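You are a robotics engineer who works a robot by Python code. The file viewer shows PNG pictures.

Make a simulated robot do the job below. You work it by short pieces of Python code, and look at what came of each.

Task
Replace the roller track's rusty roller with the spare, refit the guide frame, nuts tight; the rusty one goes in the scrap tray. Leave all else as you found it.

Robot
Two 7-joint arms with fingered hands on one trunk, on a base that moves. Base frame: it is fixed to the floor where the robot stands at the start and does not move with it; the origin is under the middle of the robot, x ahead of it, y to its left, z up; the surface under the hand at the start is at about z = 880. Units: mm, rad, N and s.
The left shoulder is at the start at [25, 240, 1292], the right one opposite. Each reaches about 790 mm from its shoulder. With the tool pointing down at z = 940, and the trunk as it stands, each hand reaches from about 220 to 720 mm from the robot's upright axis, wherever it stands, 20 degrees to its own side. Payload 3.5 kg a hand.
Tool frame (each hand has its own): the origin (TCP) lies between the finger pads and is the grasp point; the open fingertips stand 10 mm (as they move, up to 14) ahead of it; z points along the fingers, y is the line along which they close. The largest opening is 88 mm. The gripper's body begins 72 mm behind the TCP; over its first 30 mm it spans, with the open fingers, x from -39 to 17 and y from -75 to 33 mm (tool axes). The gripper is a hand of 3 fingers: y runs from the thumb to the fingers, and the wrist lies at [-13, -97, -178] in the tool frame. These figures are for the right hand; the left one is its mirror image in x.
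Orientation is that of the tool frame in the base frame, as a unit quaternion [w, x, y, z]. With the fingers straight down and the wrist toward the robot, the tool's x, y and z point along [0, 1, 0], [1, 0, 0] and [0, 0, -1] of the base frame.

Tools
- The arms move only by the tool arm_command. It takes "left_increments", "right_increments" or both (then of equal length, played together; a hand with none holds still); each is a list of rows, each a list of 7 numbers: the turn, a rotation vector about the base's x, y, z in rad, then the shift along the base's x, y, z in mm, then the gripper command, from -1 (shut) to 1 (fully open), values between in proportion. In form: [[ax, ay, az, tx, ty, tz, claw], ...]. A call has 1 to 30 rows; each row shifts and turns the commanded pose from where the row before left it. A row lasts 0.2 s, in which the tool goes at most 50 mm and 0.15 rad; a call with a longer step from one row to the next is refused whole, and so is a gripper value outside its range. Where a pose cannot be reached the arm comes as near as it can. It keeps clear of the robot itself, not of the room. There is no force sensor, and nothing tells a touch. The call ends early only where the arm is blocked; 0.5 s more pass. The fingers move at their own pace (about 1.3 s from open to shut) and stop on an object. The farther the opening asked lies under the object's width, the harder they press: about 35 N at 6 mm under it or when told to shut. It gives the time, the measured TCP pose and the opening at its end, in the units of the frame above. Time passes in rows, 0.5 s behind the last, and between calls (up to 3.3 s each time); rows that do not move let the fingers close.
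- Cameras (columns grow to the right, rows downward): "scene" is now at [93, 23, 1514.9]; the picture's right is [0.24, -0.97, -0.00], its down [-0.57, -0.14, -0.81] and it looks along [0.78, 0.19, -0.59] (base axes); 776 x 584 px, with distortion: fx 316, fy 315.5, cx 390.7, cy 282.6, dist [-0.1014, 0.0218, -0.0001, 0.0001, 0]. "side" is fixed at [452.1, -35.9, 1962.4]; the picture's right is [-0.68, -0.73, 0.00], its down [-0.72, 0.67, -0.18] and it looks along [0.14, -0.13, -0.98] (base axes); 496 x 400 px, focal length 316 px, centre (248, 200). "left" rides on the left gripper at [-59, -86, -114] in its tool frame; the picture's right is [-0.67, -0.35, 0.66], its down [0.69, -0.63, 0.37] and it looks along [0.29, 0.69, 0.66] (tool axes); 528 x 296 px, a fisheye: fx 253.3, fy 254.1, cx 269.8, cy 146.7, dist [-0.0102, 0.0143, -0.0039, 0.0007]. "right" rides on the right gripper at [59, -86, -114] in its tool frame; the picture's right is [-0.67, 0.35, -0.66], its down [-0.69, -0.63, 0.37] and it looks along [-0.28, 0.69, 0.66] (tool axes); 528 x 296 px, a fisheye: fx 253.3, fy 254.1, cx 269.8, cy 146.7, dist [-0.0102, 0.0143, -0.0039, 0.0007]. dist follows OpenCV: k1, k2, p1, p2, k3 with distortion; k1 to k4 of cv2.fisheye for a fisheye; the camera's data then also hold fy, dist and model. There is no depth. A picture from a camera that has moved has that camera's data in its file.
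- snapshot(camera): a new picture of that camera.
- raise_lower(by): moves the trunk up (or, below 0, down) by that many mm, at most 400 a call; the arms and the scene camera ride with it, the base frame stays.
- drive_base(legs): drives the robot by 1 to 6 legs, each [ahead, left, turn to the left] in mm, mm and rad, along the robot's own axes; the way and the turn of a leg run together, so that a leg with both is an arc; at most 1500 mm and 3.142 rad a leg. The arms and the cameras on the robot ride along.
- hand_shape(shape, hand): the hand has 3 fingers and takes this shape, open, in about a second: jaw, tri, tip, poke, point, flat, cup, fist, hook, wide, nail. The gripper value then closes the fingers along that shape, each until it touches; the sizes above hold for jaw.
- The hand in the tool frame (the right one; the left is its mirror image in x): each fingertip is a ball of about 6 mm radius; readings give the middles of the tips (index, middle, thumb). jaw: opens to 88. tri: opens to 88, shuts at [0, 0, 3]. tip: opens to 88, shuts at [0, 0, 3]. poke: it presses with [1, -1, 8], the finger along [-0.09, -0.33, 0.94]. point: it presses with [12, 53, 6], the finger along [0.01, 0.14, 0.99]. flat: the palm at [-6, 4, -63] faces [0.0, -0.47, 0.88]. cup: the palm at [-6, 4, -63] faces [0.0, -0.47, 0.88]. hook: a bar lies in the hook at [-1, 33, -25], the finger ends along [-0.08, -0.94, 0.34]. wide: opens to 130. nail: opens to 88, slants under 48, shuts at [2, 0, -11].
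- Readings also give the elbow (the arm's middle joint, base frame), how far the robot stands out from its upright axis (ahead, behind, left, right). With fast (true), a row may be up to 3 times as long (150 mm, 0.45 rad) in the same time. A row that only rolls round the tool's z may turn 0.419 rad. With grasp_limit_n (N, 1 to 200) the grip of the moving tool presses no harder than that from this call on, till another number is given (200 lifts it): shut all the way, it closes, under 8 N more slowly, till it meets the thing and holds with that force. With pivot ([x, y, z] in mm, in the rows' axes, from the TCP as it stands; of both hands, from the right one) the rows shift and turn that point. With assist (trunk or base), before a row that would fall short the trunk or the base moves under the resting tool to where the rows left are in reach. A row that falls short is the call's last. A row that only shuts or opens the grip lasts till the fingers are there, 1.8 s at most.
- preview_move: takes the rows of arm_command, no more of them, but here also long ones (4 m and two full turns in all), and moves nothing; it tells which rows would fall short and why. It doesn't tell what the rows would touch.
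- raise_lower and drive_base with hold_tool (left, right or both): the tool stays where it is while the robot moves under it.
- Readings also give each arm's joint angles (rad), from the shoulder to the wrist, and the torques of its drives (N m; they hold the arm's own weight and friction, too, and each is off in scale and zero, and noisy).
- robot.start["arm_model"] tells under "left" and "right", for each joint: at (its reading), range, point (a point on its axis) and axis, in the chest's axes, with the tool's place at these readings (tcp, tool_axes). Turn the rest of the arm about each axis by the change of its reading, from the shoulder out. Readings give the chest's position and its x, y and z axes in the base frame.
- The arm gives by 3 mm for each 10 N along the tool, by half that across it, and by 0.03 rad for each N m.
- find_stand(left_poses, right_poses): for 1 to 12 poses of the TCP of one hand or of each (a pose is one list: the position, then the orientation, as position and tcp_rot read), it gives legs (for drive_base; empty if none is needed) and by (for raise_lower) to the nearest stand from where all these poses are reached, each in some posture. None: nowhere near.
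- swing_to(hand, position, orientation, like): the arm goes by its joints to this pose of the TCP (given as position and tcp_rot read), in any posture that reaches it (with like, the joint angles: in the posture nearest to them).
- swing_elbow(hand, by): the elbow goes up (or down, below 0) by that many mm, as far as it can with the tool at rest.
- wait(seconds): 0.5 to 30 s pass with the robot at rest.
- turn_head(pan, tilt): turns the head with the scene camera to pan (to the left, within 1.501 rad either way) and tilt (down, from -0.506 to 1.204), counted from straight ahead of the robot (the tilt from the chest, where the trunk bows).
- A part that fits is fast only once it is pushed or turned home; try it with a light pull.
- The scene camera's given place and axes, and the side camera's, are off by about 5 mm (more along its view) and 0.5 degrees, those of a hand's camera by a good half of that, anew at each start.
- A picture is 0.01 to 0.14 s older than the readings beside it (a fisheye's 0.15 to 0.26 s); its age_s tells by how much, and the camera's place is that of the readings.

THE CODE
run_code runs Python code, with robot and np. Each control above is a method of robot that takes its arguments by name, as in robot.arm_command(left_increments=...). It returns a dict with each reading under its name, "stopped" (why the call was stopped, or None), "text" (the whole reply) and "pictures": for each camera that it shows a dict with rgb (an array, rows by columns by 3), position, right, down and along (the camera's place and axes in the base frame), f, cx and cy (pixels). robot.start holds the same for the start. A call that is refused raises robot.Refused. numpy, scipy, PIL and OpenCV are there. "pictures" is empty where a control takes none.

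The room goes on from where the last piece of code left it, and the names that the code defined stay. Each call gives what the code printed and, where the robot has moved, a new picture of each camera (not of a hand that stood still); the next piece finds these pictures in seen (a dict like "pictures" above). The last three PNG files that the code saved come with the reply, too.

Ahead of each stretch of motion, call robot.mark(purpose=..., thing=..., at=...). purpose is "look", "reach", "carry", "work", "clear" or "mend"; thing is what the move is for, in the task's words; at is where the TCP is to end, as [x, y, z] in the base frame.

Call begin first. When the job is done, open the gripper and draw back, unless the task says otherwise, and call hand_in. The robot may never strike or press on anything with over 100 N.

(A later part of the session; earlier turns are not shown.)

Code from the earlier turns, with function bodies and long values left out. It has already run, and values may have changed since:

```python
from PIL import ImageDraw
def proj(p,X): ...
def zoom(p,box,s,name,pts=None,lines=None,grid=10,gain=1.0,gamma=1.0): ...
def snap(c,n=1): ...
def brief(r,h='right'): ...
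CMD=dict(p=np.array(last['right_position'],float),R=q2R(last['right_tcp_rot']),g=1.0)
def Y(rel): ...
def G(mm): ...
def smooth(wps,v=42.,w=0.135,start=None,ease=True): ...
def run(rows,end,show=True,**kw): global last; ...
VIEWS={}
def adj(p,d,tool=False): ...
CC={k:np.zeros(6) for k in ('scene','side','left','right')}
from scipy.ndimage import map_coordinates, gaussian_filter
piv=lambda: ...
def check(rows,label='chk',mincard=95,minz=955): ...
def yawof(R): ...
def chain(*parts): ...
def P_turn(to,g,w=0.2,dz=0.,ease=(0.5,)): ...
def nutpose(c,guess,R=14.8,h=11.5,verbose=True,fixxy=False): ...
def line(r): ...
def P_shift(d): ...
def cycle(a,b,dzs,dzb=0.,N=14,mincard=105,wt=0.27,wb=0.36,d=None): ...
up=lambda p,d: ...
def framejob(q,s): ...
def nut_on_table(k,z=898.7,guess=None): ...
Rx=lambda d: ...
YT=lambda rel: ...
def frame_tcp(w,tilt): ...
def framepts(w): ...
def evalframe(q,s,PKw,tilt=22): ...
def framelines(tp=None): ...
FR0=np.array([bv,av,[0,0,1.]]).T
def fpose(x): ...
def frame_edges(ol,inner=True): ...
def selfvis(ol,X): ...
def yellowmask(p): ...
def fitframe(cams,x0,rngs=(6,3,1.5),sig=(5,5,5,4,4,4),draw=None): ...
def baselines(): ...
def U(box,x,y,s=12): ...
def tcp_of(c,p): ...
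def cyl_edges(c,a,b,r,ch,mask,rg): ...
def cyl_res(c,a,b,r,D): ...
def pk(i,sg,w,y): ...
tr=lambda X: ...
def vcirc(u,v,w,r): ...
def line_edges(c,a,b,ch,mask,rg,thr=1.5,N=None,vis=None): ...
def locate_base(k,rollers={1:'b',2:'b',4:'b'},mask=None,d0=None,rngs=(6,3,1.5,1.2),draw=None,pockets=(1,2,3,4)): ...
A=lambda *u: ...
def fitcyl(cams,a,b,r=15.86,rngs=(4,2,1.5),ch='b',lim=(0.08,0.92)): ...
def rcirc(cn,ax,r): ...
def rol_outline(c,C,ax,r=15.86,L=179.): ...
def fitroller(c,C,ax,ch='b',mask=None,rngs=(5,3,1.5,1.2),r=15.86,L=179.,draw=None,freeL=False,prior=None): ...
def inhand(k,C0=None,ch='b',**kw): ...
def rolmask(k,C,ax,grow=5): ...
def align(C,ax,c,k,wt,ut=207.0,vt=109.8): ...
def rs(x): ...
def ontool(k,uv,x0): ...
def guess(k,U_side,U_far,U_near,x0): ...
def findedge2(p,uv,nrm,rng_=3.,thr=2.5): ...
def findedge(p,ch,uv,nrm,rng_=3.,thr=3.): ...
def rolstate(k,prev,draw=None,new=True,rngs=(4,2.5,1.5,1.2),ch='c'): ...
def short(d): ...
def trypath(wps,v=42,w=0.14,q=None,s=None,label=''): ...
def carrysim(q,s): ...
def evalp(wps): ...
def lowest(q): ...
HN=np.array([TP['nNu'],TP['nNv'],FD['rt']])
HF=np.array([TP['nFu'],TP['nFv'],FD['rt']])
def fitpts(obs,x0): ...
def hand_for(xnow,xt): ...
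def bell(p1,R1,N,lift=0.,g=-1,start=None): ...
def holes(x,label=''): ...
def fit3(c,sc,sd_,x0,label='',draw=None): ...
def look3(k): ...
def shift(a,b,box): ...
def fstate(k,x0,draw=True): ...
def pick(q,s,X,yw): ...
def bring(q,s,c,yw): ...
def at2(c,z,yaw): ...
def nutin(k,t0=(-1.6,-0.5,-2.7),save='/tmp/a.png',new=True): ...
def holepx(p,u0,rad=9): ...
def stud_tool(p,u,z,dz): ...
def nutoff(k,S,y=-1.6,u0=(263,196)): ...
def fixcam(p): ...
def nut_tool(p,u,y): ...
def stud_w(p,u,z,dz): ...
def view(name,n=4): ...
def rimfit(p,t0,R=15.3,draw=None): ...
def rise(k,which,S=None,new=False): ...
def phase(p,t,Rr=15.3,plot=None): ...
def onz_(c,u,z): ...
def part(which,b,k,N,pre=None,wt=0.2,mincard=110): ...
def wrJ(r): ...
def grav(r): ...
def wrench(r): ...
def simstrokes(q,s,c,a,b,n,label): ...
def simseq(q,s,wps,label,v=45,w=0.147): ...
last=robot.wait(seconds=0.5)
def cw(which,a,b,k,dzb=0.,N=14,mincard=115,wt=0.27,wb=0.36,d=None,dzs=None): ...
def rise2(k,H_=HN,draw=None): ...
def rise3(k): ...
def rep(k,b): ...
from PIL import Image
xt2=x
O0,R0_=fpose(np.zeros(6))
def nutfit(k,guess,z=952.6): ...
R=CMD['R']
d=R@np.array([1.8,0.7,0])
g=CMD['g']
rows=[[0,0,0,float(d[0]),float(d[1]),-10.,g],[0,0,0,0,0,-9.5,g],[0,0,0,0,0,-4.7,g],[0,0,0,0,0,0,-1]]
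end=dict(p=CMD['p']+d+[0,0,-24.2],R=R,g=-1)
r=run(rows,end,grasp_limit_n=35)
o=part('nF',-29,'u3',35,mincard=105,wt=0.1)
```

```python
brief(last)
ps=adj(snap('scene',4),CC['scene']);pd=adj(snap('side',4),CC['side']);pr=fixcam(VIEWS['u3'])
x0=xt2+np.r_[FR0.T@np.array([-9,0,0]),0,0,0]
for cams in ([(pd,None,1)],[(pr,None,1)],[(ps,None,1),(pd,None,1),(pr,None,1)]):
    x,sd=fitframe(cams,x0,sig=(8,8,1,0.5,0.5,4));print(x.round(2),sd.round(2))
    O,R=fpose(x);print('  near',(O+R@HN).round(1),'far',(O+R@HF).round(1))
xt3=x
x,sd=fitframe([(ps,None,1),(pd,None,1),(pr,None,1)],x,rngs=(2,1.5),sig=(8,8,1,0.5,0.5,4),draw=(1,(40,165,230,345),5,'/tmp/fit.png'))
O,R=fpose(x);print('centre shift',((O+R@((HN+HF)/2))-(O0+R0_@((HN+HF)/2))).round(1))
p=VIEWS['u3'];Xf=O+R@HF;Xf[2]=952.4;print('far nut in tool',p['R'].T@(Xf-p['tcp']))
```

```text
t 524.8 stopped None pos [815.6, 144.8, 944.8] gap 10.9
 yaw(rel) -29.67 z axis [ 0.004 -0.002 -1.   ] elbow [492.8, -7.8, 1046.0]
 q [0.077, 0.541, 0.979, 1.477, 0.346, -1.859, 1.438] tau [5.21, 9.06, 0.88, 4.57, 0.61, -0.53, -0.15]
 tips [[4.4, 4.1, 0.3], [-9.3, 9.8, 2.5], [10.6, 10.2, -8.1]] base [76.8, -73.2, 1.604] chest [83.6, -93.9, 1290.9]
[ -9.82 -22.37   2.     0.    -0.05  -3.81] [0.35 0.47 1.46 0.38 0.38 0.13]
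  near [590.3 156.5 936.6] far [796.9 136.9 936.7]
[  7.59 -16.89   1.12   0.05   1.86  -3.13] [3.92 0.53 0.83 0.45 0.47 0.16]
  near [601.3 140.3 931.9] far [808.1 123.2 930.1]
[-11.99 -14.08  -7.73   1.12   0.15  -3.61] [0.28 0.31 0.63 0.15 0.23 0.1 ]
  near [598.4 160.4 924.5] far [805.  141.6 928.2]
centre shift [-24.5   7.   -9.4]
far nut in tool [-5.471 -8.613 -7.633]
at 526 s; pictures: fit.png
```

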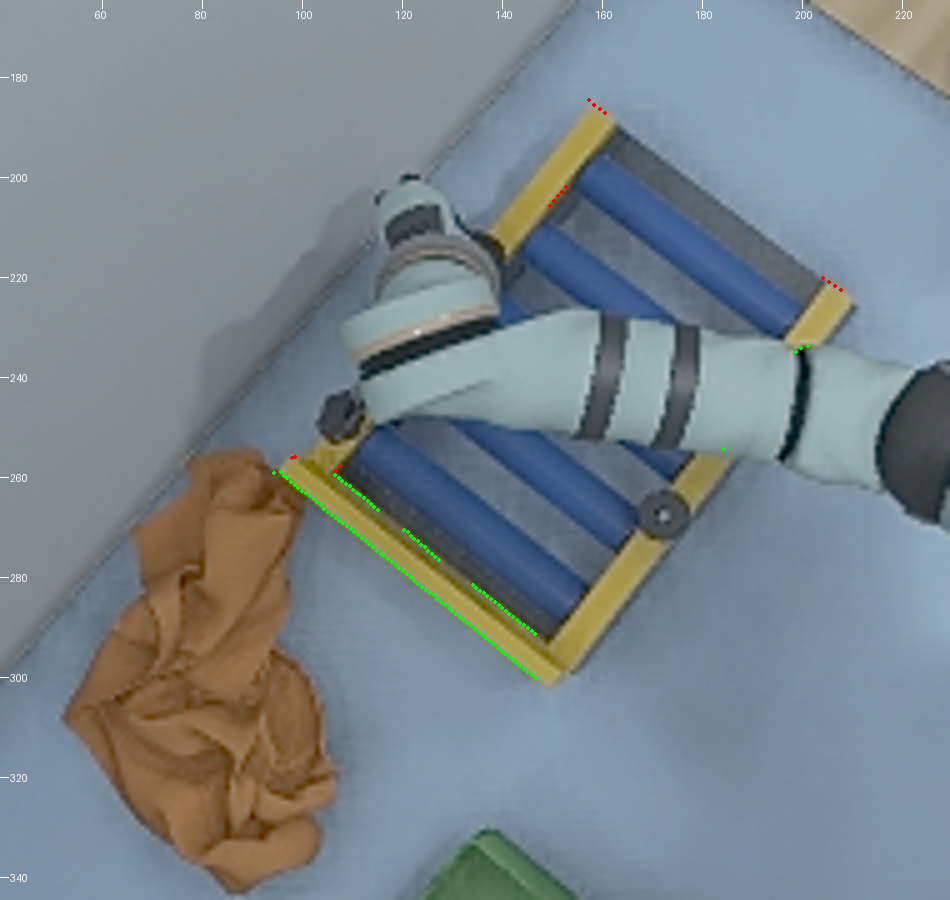

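```python
x0=np.array([-9.82,-22.37,0.8,0,0,-3.81])
x,sd=fitframe([(pd,None,1)],x0,rngs=(3,1.5),sig=(8,8,.5,0.3,0.3,4),draw=(0,(40,165,230,345),5,'/tmp/fit.png'));O,R=fpose(x);print(x.round(2),'near',(O+R@HN).round(1),'far',(O+R@HF).round(1))
xs=x
x,sd=fitframe([(ps,None,1),(pd,None,1),(pr,None,1)],xs,rngs=(3,2,1.5),sig=(8,8,.5,0.3,0.3,4),draw=(2,(0,100,400,296),2.5,'/tmp/fit2.png'));O,R=fpose(x);print(x.round(2),'near',(O+R@HN).round(1),'far',(O+R@HF).round(1))
xt3=x
print('centre shift',((O+R@((HN+HF)/2))-(O0+R0_@((HN+HF)/2))).round(1))
p=VIEWS['u3'];Xf=O+R@HF;Xf[2]=952.4;t0=p['R'].T@(Xf-p['tcp']);print('far nut in tool',t0)
c=fixcam(p);Xn=nutpose(c,Xf,R=15.2);print(Xn,phase(p,p['R'].T@(Xn-p['tcp'])))
a=np.linspace(0,2*np.pi,25);zoom(c,(220,150,320,260),8,'/tmp/z.png',gamma=0.5,lines=[Xn+15.3*np.stack([np.cos(a),np.sin(a),0*a],1)])
```

```text
[-10.01 -22.11   1.07   0.04  -0.06  -3.81] near [590.5 156.7 935.7] far [797.1 137.2 935.9]
[ -9.67 -22.09   0.75   0.07   0.11  -3.74] near [590.8 156.3 935. ] far [797.4 137.  935.1]
centre shift [-32.9   2.    0.5]
far nut in tool [-12.313 -15.472  -7.658]
[798.504 137.856 950.387] (np.float64(2.5), np.float64(0.74))
at 526 s; pictures: fit.png, fit2.png, z.png
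```

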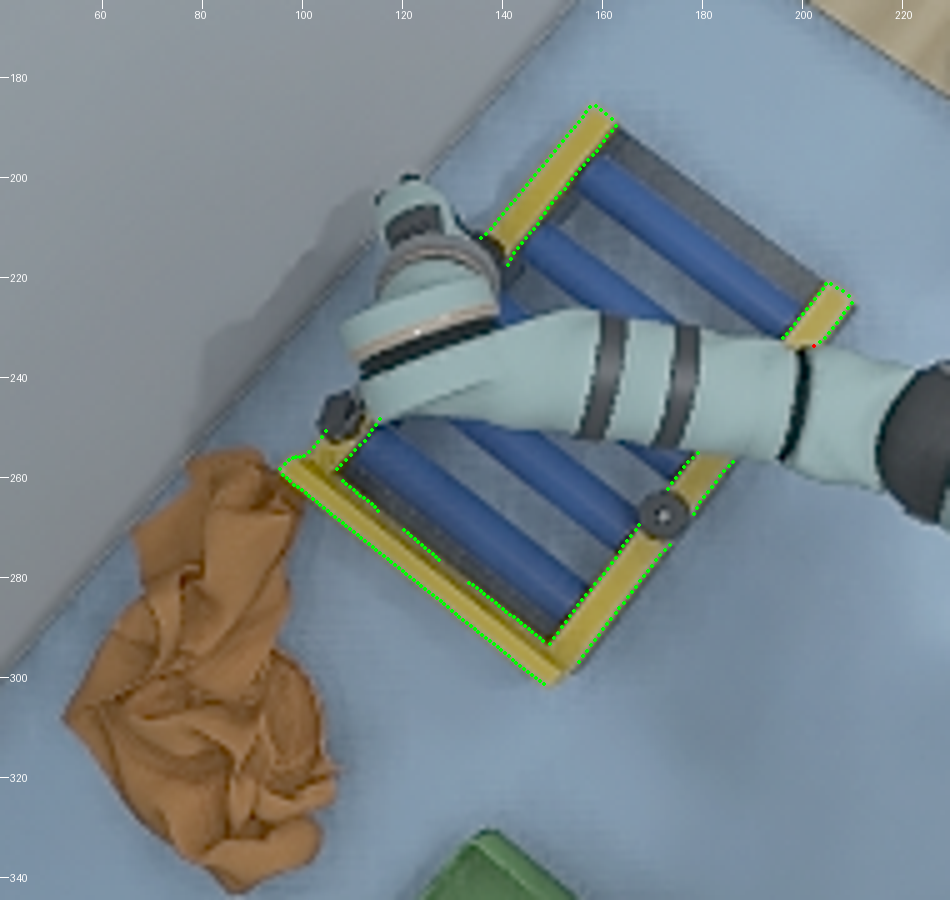

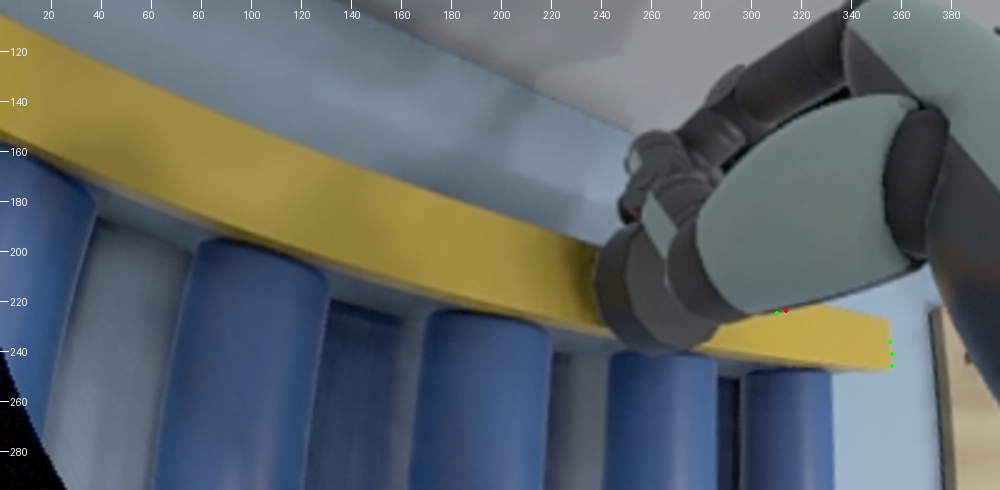

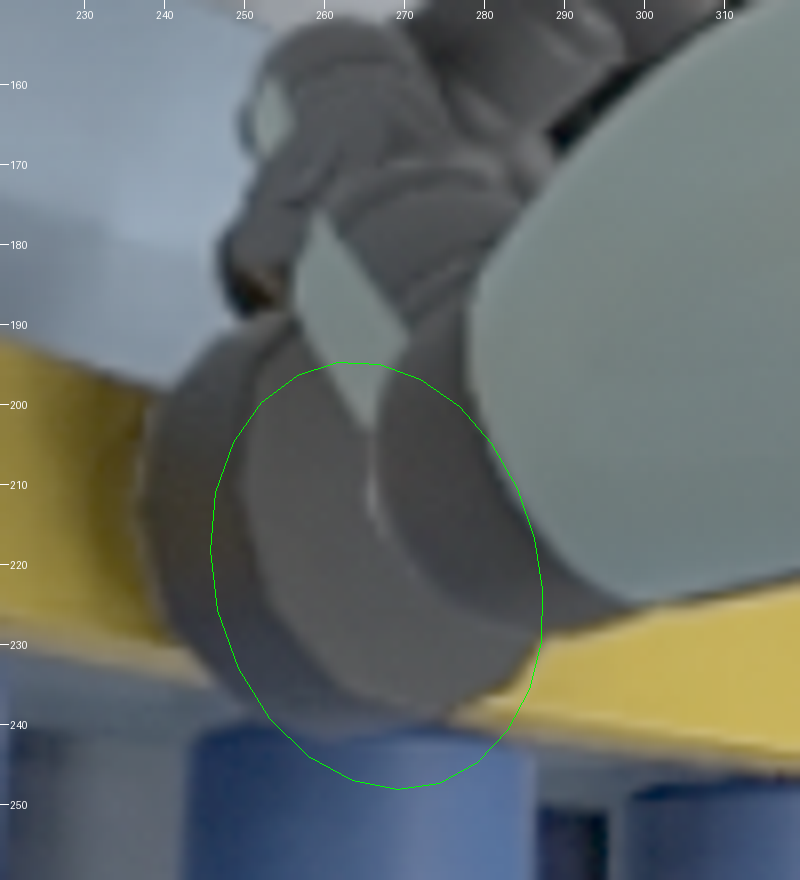

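```python
off=np.array([1.0,-0.5,5.6])   # reading - CMD in free air
SF3=np.array([798.0,138.5])
robot.mark(purpose='mend',thing='roller track, back to its place',at=[798,140,949])
p0=CMD['p'].copy();print(p0)
tgt=np.r_[SF3,970.]-Y(-11)@np.array([-1.3,0.3,0])-off
wps=[(p0+[4,0,5],None,-1),(p0+[4,0,25],None,-1),(tgt+[0,0,2],Y(-14),G(41)),(tgt,Y(-11),G(41))]
rows,end=smooth(wps,14.,0.1)
z=np.cumsum([r_[5] for r_ in rows])
for i,r_ in enumerate(rows): r_[6]=-1. if (i==0 or z[i-1]<16) else G(41)
print(np.round(rows,2));check(rows,mincard=100);print(robot.preview_move(right_increments=rows)['text'][:60])
r=run(rows,end)
p=view('u4',6);t=nutfit('u4',SF3);print(t)
zoom(p,(170,120,360,290),5,'/tmp/z.png',gamma=0.6)
```

```text
[810.426 147.483 941.752]
[[ 0.    0.    0.    4.    0.    4.99 -1.  ]
 [ 0.    0.    0.    0.    0.   14.08 -1.  ]
 [ 0.    0.    0.   -0.4  -0.16  5.94 -0.07]
 [ 0.    0.    0.06 -6.03 -2.44 -0.04 -0.07]
 [ 0.    0.    0.11 -8.05 -3.26 -0.12 -0.07]
 [ 0.    0.    0.1  -3.32 -1.35 -0.35 -0.07]
 [ 0.    0.    0.04  0.    0.   -1.84 -0.07]]
chk card 227 elbow zmin 1040 elbow0 [ 500.   -7. 1047.] elbow1 [ 496.  -48. 1041.] limit margin j4 0.86
every row is in reach
right fingertips at the last pose, as 
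t 527.4 stopped None pos [797.6, 138.6, 971.9] gap 40.7
 yaw(rel) -11.87 z axis [ 0.007  0.004 -1.   ] elbow [492.1, -49.9, 1045.3]
 q [-0.047, 0.532, 0.998, 1.653, 0.571, -1.831, 1.166] tau [2.61, 11.47, 2.98, 3.67, -0.05, 0.17, 0.01]
 tips [[4.2, 25.5, 2.9], [-8.7, 26.3, 3.0], [-0.2, -27.2, 2.0]] base [76.6, -73.0, 1.604] chest [79.4, -93.9, 1291.0]
 cmd [796.626 140.281 964.4  ] err [ 0.974 -1.681  7.5  ] [ 0.255 -0.398 -0.869]
u4 yaw -11.9 [798.  137.9 952.2] dark 0.70 phase (np.float64(19.0), np.float64(0.4)) in hand 0.9
[-0.799  0.205 19.666]
at 527 s; pictures: scene, right, side, z.png
```

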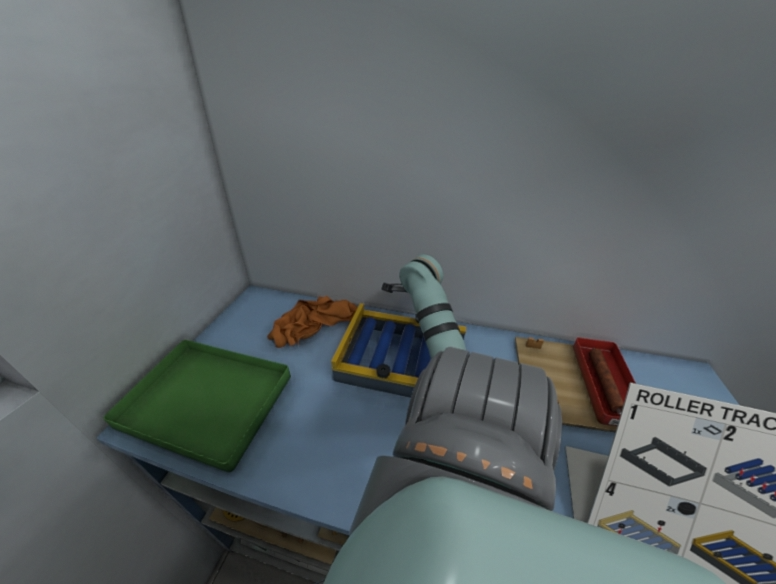

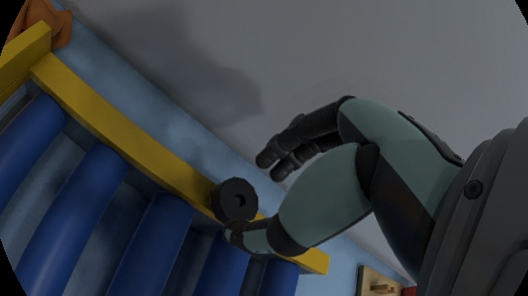

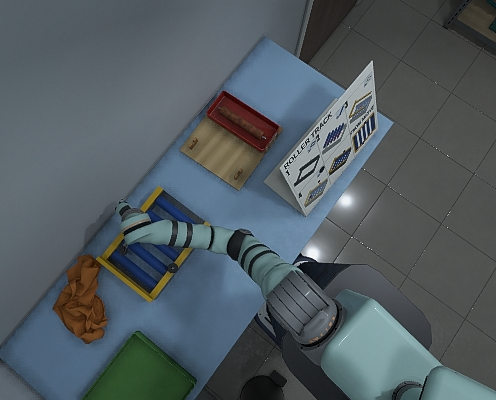

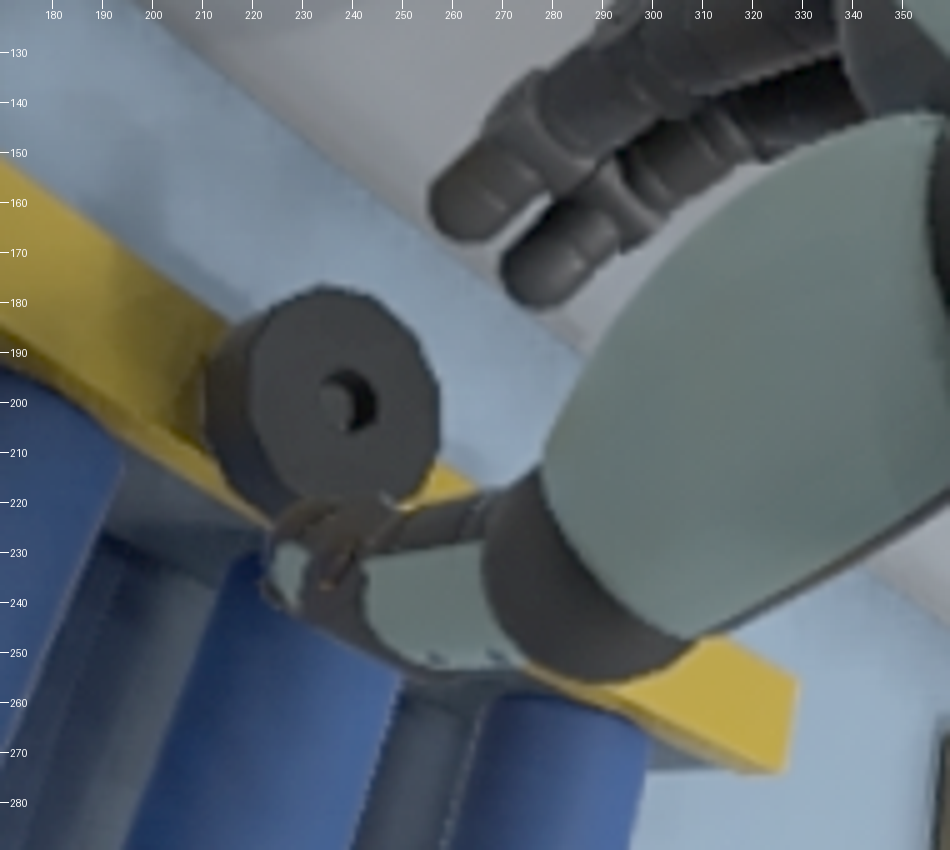

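```python
g=CMD['g'];GH=G(17)
rows=[[0,0,0,0,0,-9.,g],[0,0,0,0,0,-8.7,g],[0,0,0,0,0,-4.2,g],[0,0,0,0,0,0,GH]]
end=dict(p=CMD['p']+[0,0,-21.9],R=CMD['R'],g=GH)
r=run(rows,end,grasp_limit_n=35)
o=rise('u5','nF',new=True);print(o,phase(VIEWS['u5'],o[2]),wrench(r))
zoom(VIEWS['u5'],(200,130,330,260),7,'/tmp/z.png',gamma=0.5)
```

```text
t 529.3 stopped None pos [795.5, 139.2, 948.6] gap 23.0
 yaw(rel) -11.87 z axis [ 0.004  0.002 -1.   ] elbow [486.4, -51.3, 1037.6]
 q [-0.065, 0.513, 0.97, 1.613, 0.532, -1.745, 1.161] tau [2.05, 13.24, 3.4, 4.3, -0.65, 0.32, -0.06]
 tips [[9.6, 17.2, 3.5], [-8.5, 17.5, 2.2], [0.5, -17.4, 1.9]] base [76.5, -73.0, 1.604] chest [78.4, -94.2, 1290.1]
 cmd [796.626 140.281 942.5  ] err [-1.126 -1.081  6.1  ] [ 0.088 -0.241 -0.869]
(np.float64(1.135089132956864), np.float64(0.7566653183726142), array([-2.2, -0.5, -4.9])) (np.float64(17.0), np.float64(0.67)) [-0.74  3.87 -0.15 -0.09]
at 529 s; pictures: scene, right, side, z.png
```

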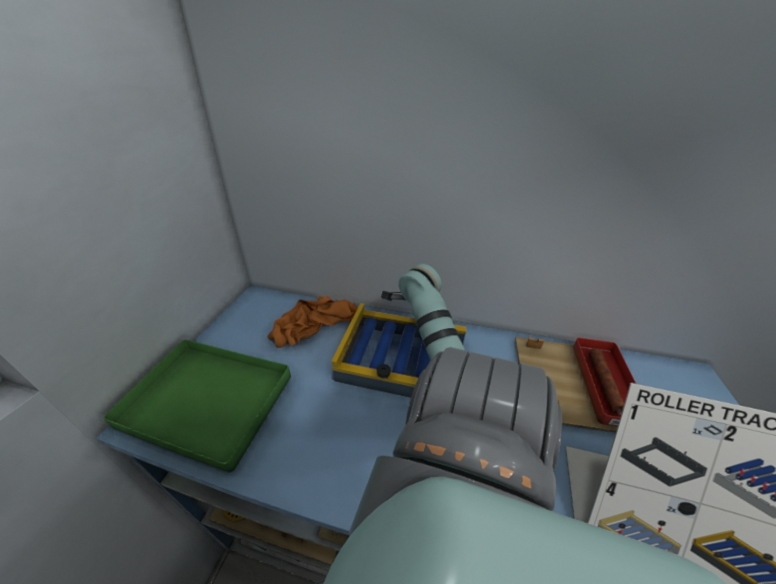

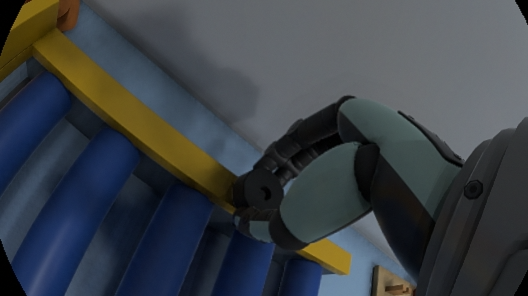

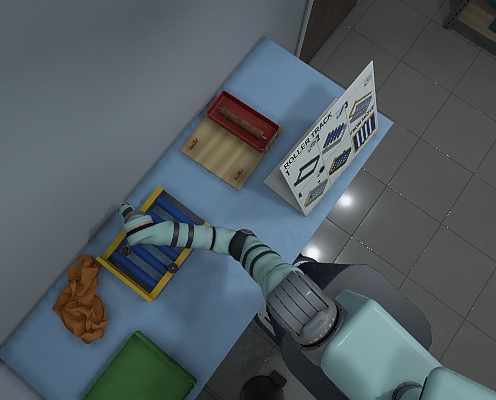

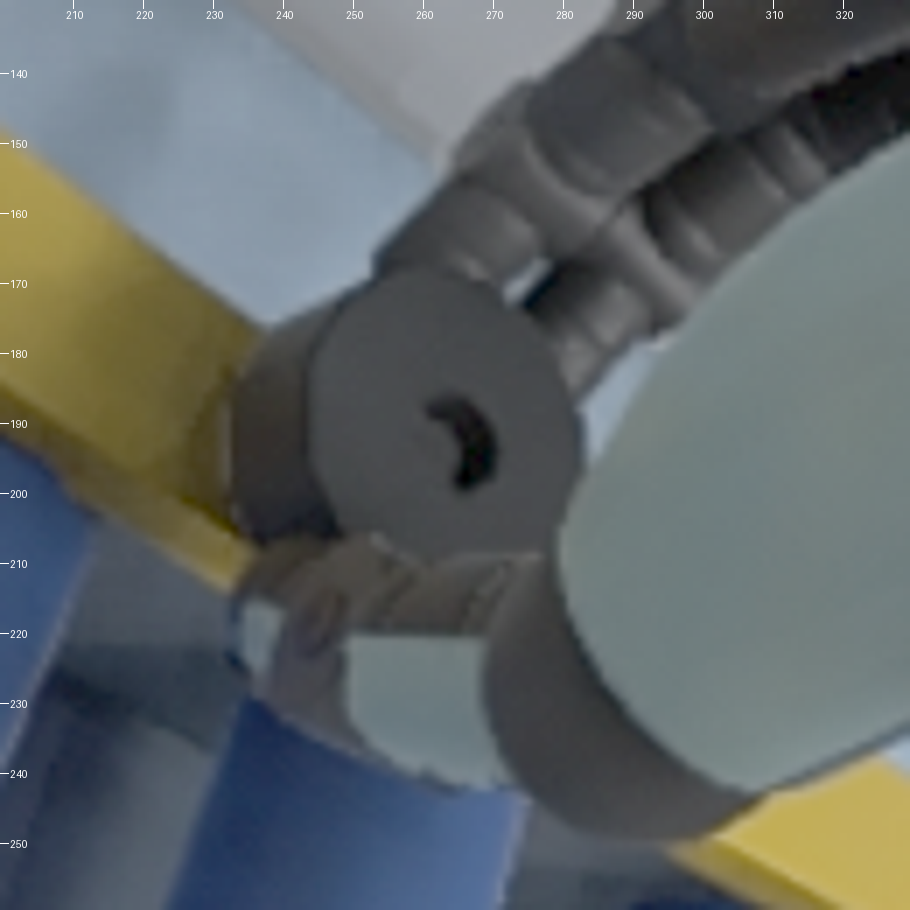

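```python
robot.mark(purpose='mend',thing='roller track, back to its place',at=[827,143,948])
d=np.array([31.5,3.8,0]);wt=np.array([.5,1,1,1,.5]);wt/=wt.sum()
rows=[[0,0,0,*[float(x) for x in d*w],GH] for w in wt]
end=dict(p=CMD['p']+d,R=CMD['R'],g=GH)
check(rows,mincard=100);print(robot.preview_move(right_increments=rows)['text'][:30])
r=run(rows,end)
o=rise('u6','nF',new=True);print(o,phase(VIEWS['u6'],o[2]),wrench(r))
pd=adj(snap('side',4),CC['side'])
x,sd=fitframe([(pd,None,1)],np.array([-3,-2,0.8,0,0,-2]),rngs=(5,3,1.5),sig=(8,8,.5,0.3,0.3,4),draw=(0,(40,165,230,345),5,'/tmp/fit.png'));O,R=fpose(x);print(x.round(2),'near',(O+R@HN).round(1),'far',(O+R@HF).round(1))
zoom(VIEWS['u6'],(200,130,330,260),7,'/tmp/z.png',gamma=0.5)
```

```text
chk card 223 elbow zmin 1040 elbow0 [ 490.  -52. 1041.] elbow1 [ 510.  -45. 1056.] limit margin j4 0.92
every row is in reach
right fi
t 530.8 stopped None pos [825.8, 143.1, 949.8] gap 21.9
 yaw(rel) -11.71 z axis [ 0.  0. -1.] elbow [506.1, -42.2, 1055.4]
 q [-0.042, 0.602, 0.972, 1.461, 0.532, -1.662, 1.112] tau [2.37, 16.35, 4.27, 4.51, -1.25, 0.99, 0.14]
 tips [[5.0, 14.0, 3.2], [-9.8, 16.9, 2.5], [-1.6, -20.8, 2.1]] base [76.6, -73.1, 1.604] chest [78.6, -93.3, 1290.8]
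 cmd [828.126 144.081 942.5  ] err [-2.326 -0.981  7.3  ] [ 0.     0.    -0.707]
(np.float64(1.833464886630395), np.float64(0.7502435433824797), array([-4.7, -4.2, -4.4])) (np.float64(17.0), np.float64(0.61)) [ 0.2  10.75 -0.42  0.04]
[-2.91  2.35  1.1   0.08 -0.07 -3.69] near [616.2 155.6 935.6] far [822.9 136.5 936. ]
at 531 s; pictures: scene, right, side, fit.png, z.png
```

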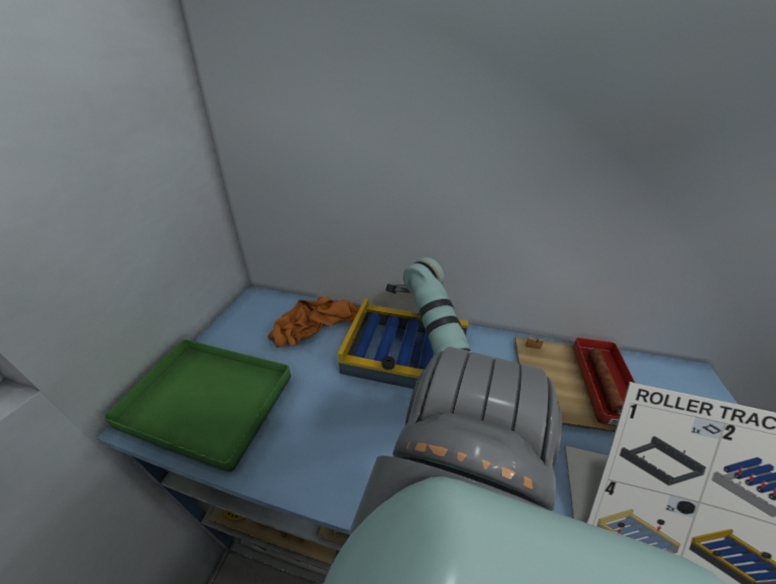

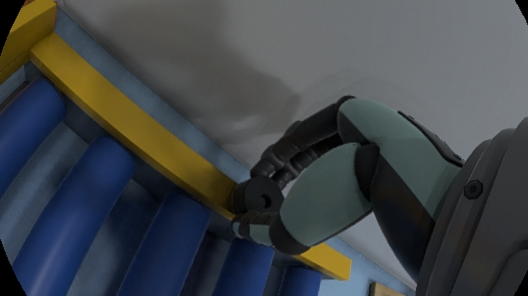

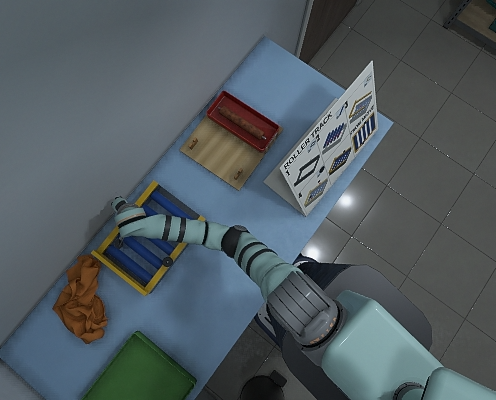

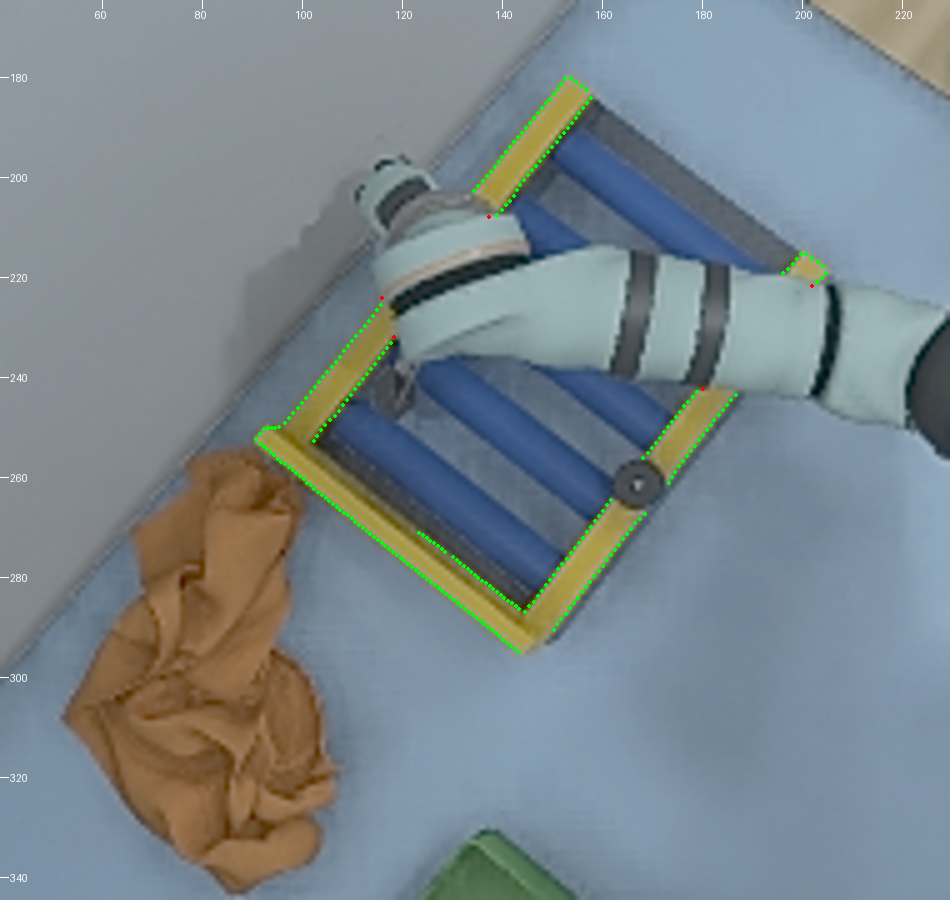

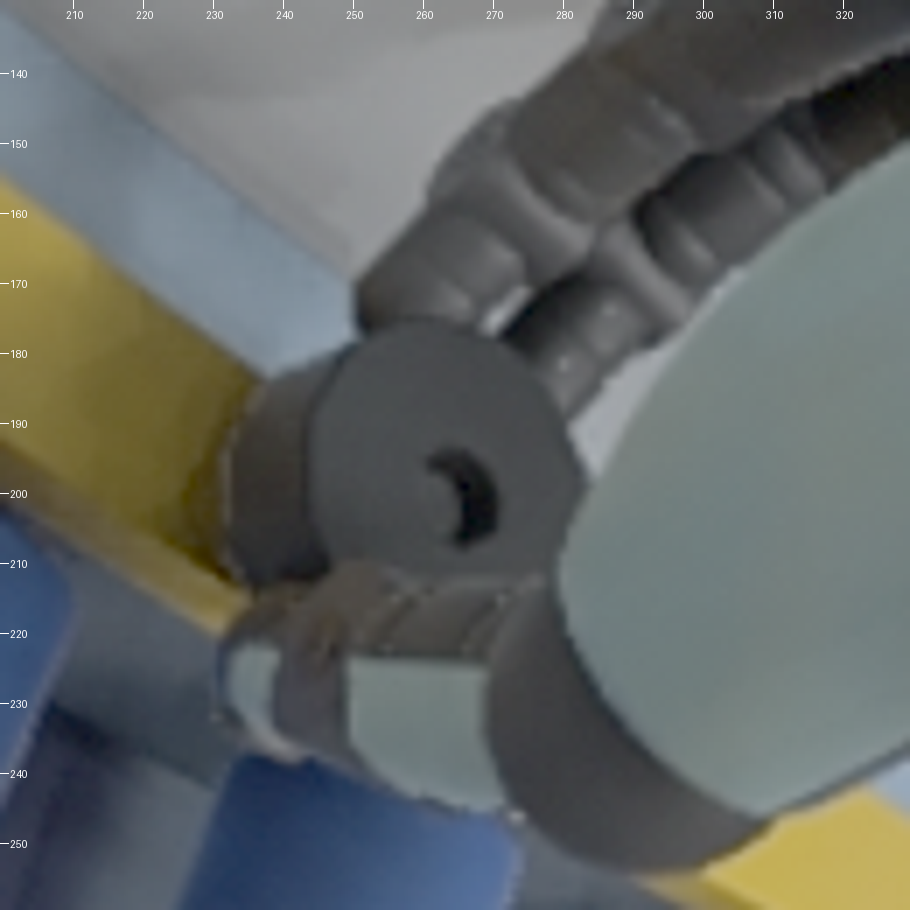

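```python
robot.mark(purpose='work',thing='nut on the far stud',at=[823,139,949])
NT=np.array([-1.5,0.,0]);d=CMD['R']@np.array([-3.2,-4.0,0])
rows,end=chain(P_shift(d),P_turn(-21,GH,0.1));check(rows,mincard=105)
r=run(rows,end,show=False,pivot=piv(),grasp_limit_n=35)
def rep2(k):
    o=rise(k,'nF',new=True);ph=phase(VIEWS[k],o[2]);yw=yawof(VIEWS[k]['R']);w_=wrench(last)
    print(k,line(last),last['right_fingertips'],'\n     nut',o[2],'phase world',ph,'in hand %.1f'%((ph[0]-yw)%30),'wrench',w_)
    zoom(VIEWS[k],(200,130,330,260),7,'/tmp/z.png',gamma=0.5);return w_
rep2('u7')
```

```text
chk card 227 elbow zmin 1051 elbow0 [ 506.  -47. 1053.] elbow1 [ 502.  -25. 1051.] limit margin j2 0.98
u7 t 532 err [-0.2  1.4  6.2] yaw -21.1 gap 22.6 elbow [ 503.  -28. 1052.] tau567 [-1.41, -0.42, 0.11] [[7.5, 14.4, 2.0], [-10.1, 18.4, 2.0], [-3.7, -17.6, 1.3]] 
     nut [-4.3  0.1 -3.7] phase world (np.float64(19.0), np.float64(0.75)) in hand 10.1 wrench [-4.15  4.21 -0.14  0.25]
at 532 s; pictures: scene, right, side, z.png
```

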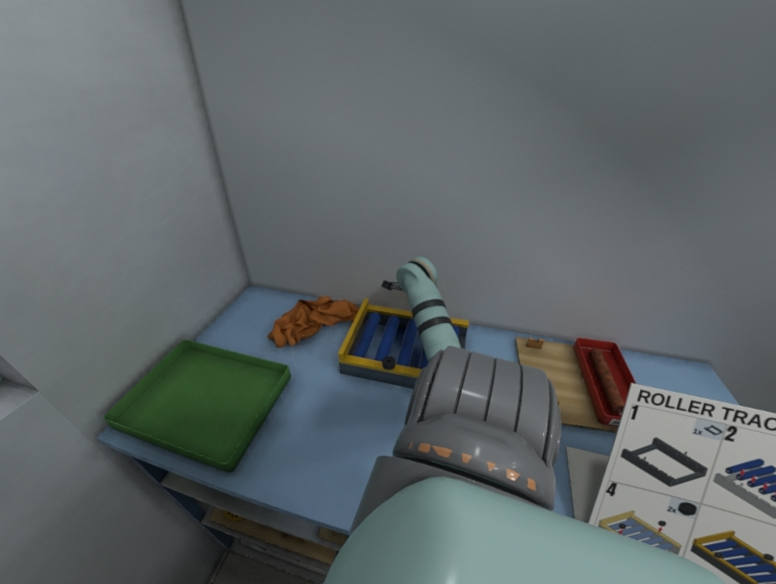

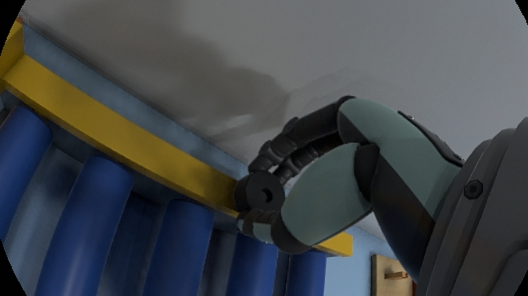

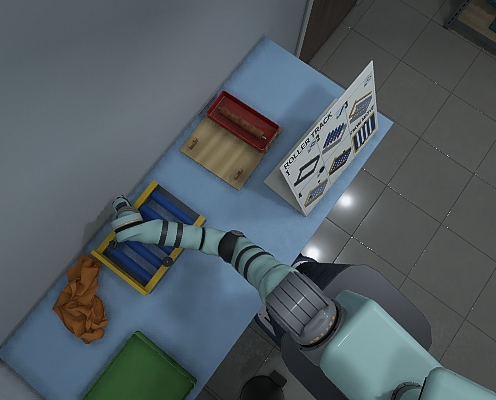

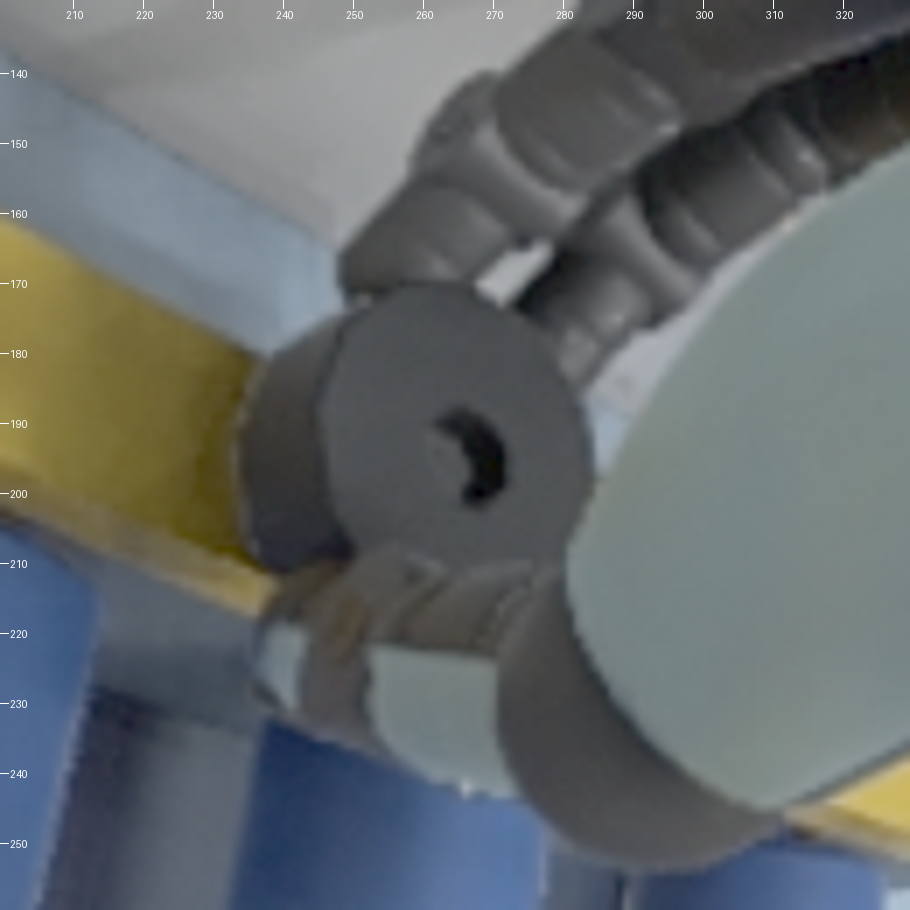

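```python
GH=G(13);NT=np.array([-3.,0.,0]);d=CMD['R']@np.array([-2.2,-0.8,0])+[0,0,-0.5]
rows,end=chain(P_turn(-30,GH,0.08));n=len(rows)
for r_ in rows:
    for j in range(3): r_[3+j]+=float(d[j]/n)
end['p']=end['p']+d;check(rows,mincard=105)
r=run(rows,end,show=False,pivot=piv(),grasp_limit_n=35)
rep2('u8')
```

```text
chk card 250 elbow zmin 1050 elbow0 [ 503.  -23. 1051.] elbow1 [ 501.   -9. 1051.] limit margin j2 0.97
u8 t 533 err [0.9 1.8 7.5] yaw -29.7 gap 22.1 elbow [ 498.   -9. 1049.] tau567 [-1.65, -1.57, 0.02] [[7.5, 14.4, 2.0], [-9.7, 20.1, 1.8], [0.8, -15.4, 1.2]] 
     nut [-5.6 -0.  -4.7] phase world (np.float64(14.5), np.float64(0.6)) in hand 14.2 wrench [-9.03  0.69  0.02  0.36]
at 533 s; pictures: scene, right, side, z.png
```

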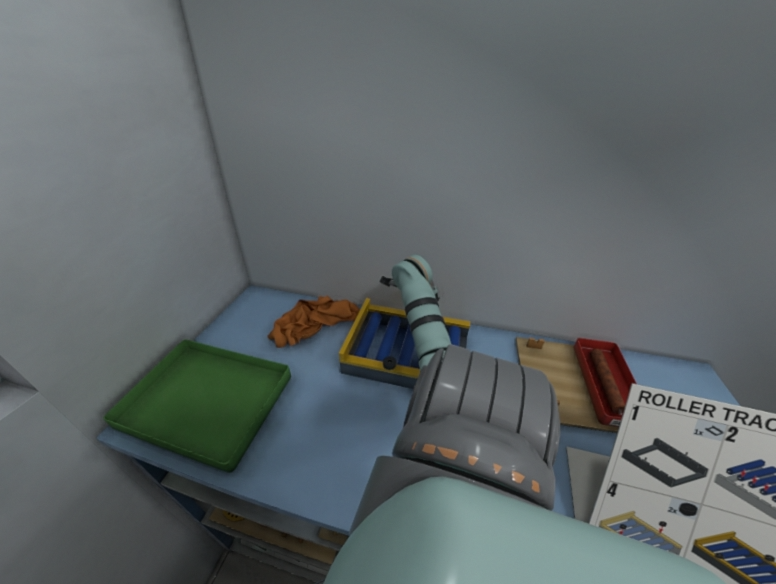

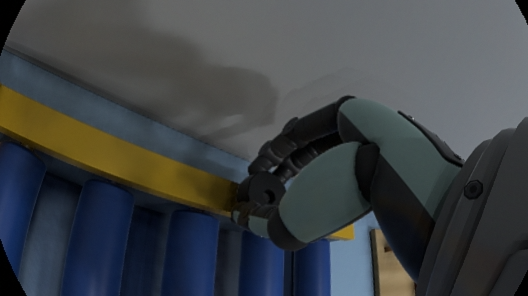

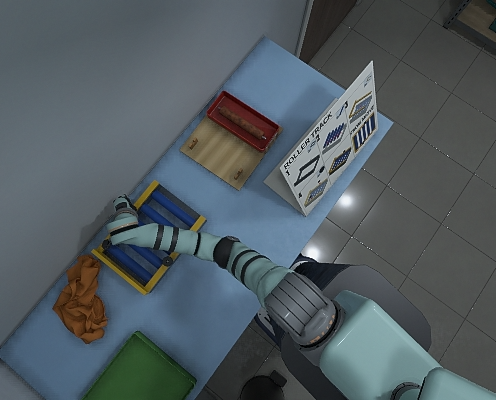

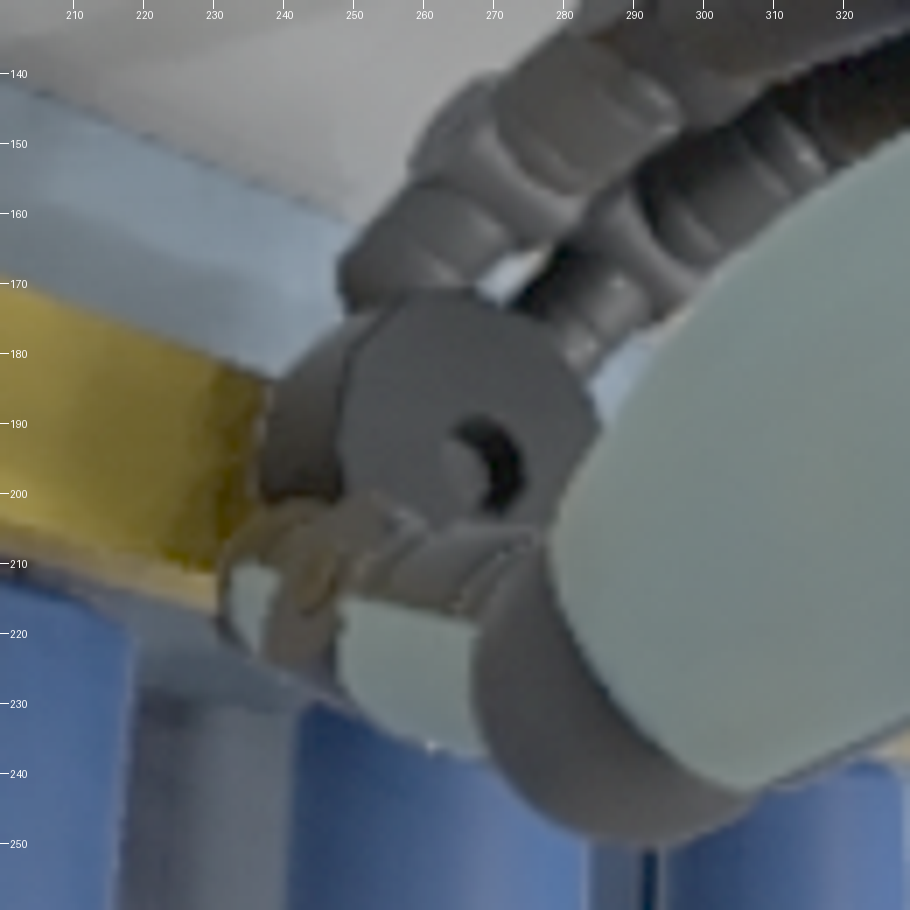

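```python
pd=adj(snap('side',6),CC['side'])
x,sd=fitframe([(pd,None,1)],np.array([-2.9,2.35,0.8,0,0,-4.2]),rngs=(3,1.5),sig=(8,8,.5,0.3,0.3,4));O,R=fpose(x);print(x.round(2),'near',(O+R@HN).round(1),'far',(O+R@HF).round(1));xt4=x
p=view('u8b',12)
for k in ['u4','u5','u6','u7','u8','u8b']:
    o=rise(k,'nF');p=VIEWS[k];print(k,o[2],(p['tcp']+p['R']@o[2]).round(1),phase(p,o[2]))
items=[]
for k in ['u4','u7','u8b']:
    p=VIEWS[k];c=fixcam(p);t=nutfit(k,(798,138)) if k=='u4' else rise(k,'nF')[2];X=p['tcp']+p['R']@t
    gx,gy=np.meshgrid(np.arange(-22,22,.1),np.arange(-22,22,.1));uv=proj(c,X+np.stack([gx.ravel(),-gy.ravel(),0*gx.ravel()],1))
    val=map_coordinates(p['rgb'].astype(float).mean(2),[uv[:,1],uv[:,0]],order=3).reshape(gx.shape);im=Image.fromarray((np.clip((val-5)/60,0,1)**0.7*255).astype(np.uint8)).convert('RGB');dd=ImageDraw.Draw(im)
    for a in np.radians(np.arange(0,360,30)+18):
        dd.line([(220+165*np.cos(a),220-165*np.sin(a)),(220+185*np.cos(a),220-185*np.sin(a))],fill='red')
    items.append(im)
out=Image.new('RGB',(440*3,440));[out.paste(im,(440*i,0)) for i,im in enumerate(items)];out.save('/tmp/rect.png')
```

```text
[-0.71  4.23  1.11  0.06 -0.07 -4.27] near [617.2 154.7 935.7] far [823.7 133.5 936. ]
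u4 [-2.1 -0.6  7.1] [797.1 136.5 964.8] (np.float64(17.0), np.float64(0.85))
u5 [-2.2 -0.5 -4.9] [795.1 137.  953.5] (np.float64(17.0), np.float64(0.67))
u6 [-4.7 -4.2 -4.4] [821.8 138.2 954.2] (np.float64(17.0), np.float64(0.61))
u7 [-4.3  0.1 -3.7] [824.  137.7 952.4] (np.float64(19.0), np.float64(0.75))
u8 [-5.6 -0.  -4.7] [823.4 134.9 954.2] (np.float64(14.5), np.float64(0.6))
u8b [-5.6 -0.1 -4.8] [823.3 134.9 954.3] (np.float64(15.0), np.float64(0.58))
u4 yaw -11.9 [798.  137.9 952.2] dark 0.70 phase (np.float64(19.0), np.float64(0.4)) in hand 0.9
at 533 s; pictures: rect.png
```

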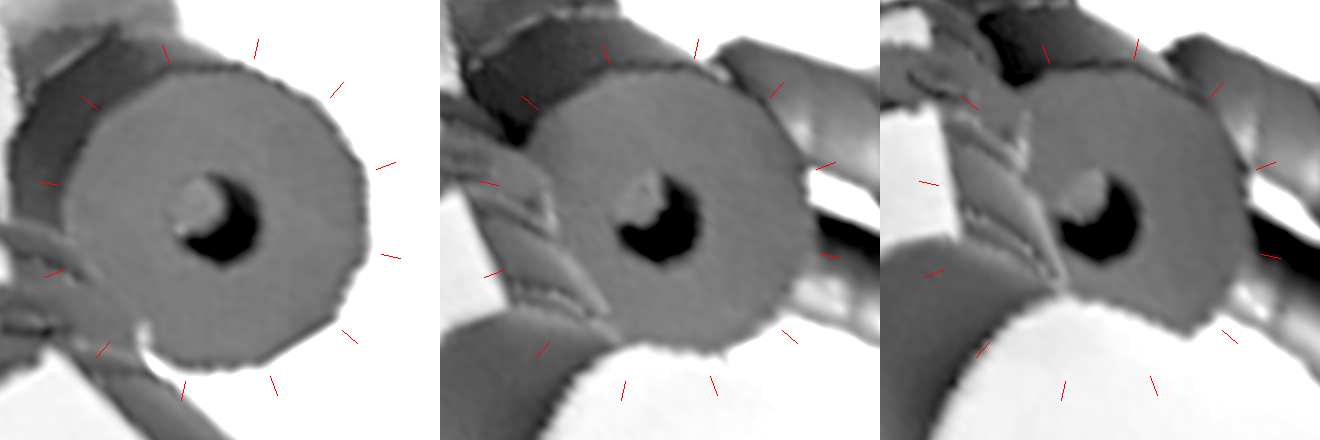

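```python
p0=CMD['p'].copy();GO=G(41)
def plan(tp,yw):
    s=dict(CMD,g=GO)
    rows,end=smooth([(p0+[0,0,32],None,GO),(p0+[-40,8,75],None,1.),(np.array(tp,float),Y(yw),1.)],40.,0.12,start=s)
    return [[0,0,0,0,0,0,GO]]+rows,end
for tp,yw in (((560,215,1075),-30),((520,230,1090),-30),((540,220,1080),-10)):
    rows,end=plan(tp,yw)
    try: check(rows,mincard=100,label=str((tp,yw)))
    except AssertionError as e: print('bad',tp)
    print(len(rows),robot.preview_move(right_increments=rows)['text'][:40])
print(np.round(plan((540,220,1080),-30)[0],2))
```

```text
((560, 215, 1075), -30) card 266 elbow zmin 1033 elbow0 [ 501.   -7. 1050.] elbow1 [ 319.  124. 1035.] limit margin j6 0.14
11 every row is in reach
right fingertips a
((520, 230, 1090), -30) card 266 elbow zmin 1036 elbow0 [ 501.   -7. 1050.] elbow1 [ 292.  136. 1044.] limit margin j6 0.01
12 every row is in reach
right fingertips a
((540, 220, 1080), -10) card 266 elbow zmin 1023 elbow0 [ 501.   -7. 1050.] elbow1 [ 321.  105. 1024.] limit margin j6 0.06
11 every row is in reach
right fingertips a
[[  0.     0.     0.     0.     0.     0.    -0.07]
 [  0.     0.     0.     0.     0.    24.16  -0.07]
 [  0.     0.     0.   -14.86   2.83  33.12   1.  ]
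 [  0.     0.    -0.   -32.61   6.87  21.64   1.  ]
 [  0.     0.    -0.   -30.67   7.5   14.8    1.  ]
 [  0.     0.    -0.   -32.48   8.73  13.31   1.  ]
 [  0.     0.    -0.   -34.47  10.    11.43   1.  ]
 [  0.     0.    -0.   -36.64  11.31   9.16   1.  ]
 [  0.     0.    -0.   -38.99  12.67   6.49   1.  ]
 [  0.     0.    -0.   -41.51  14.06   3.43   1.  ]
 [  0.     0.    -0.   -21.76   7.57   0.45   1.  ]]
at 533 s; pictures: scene, side
```

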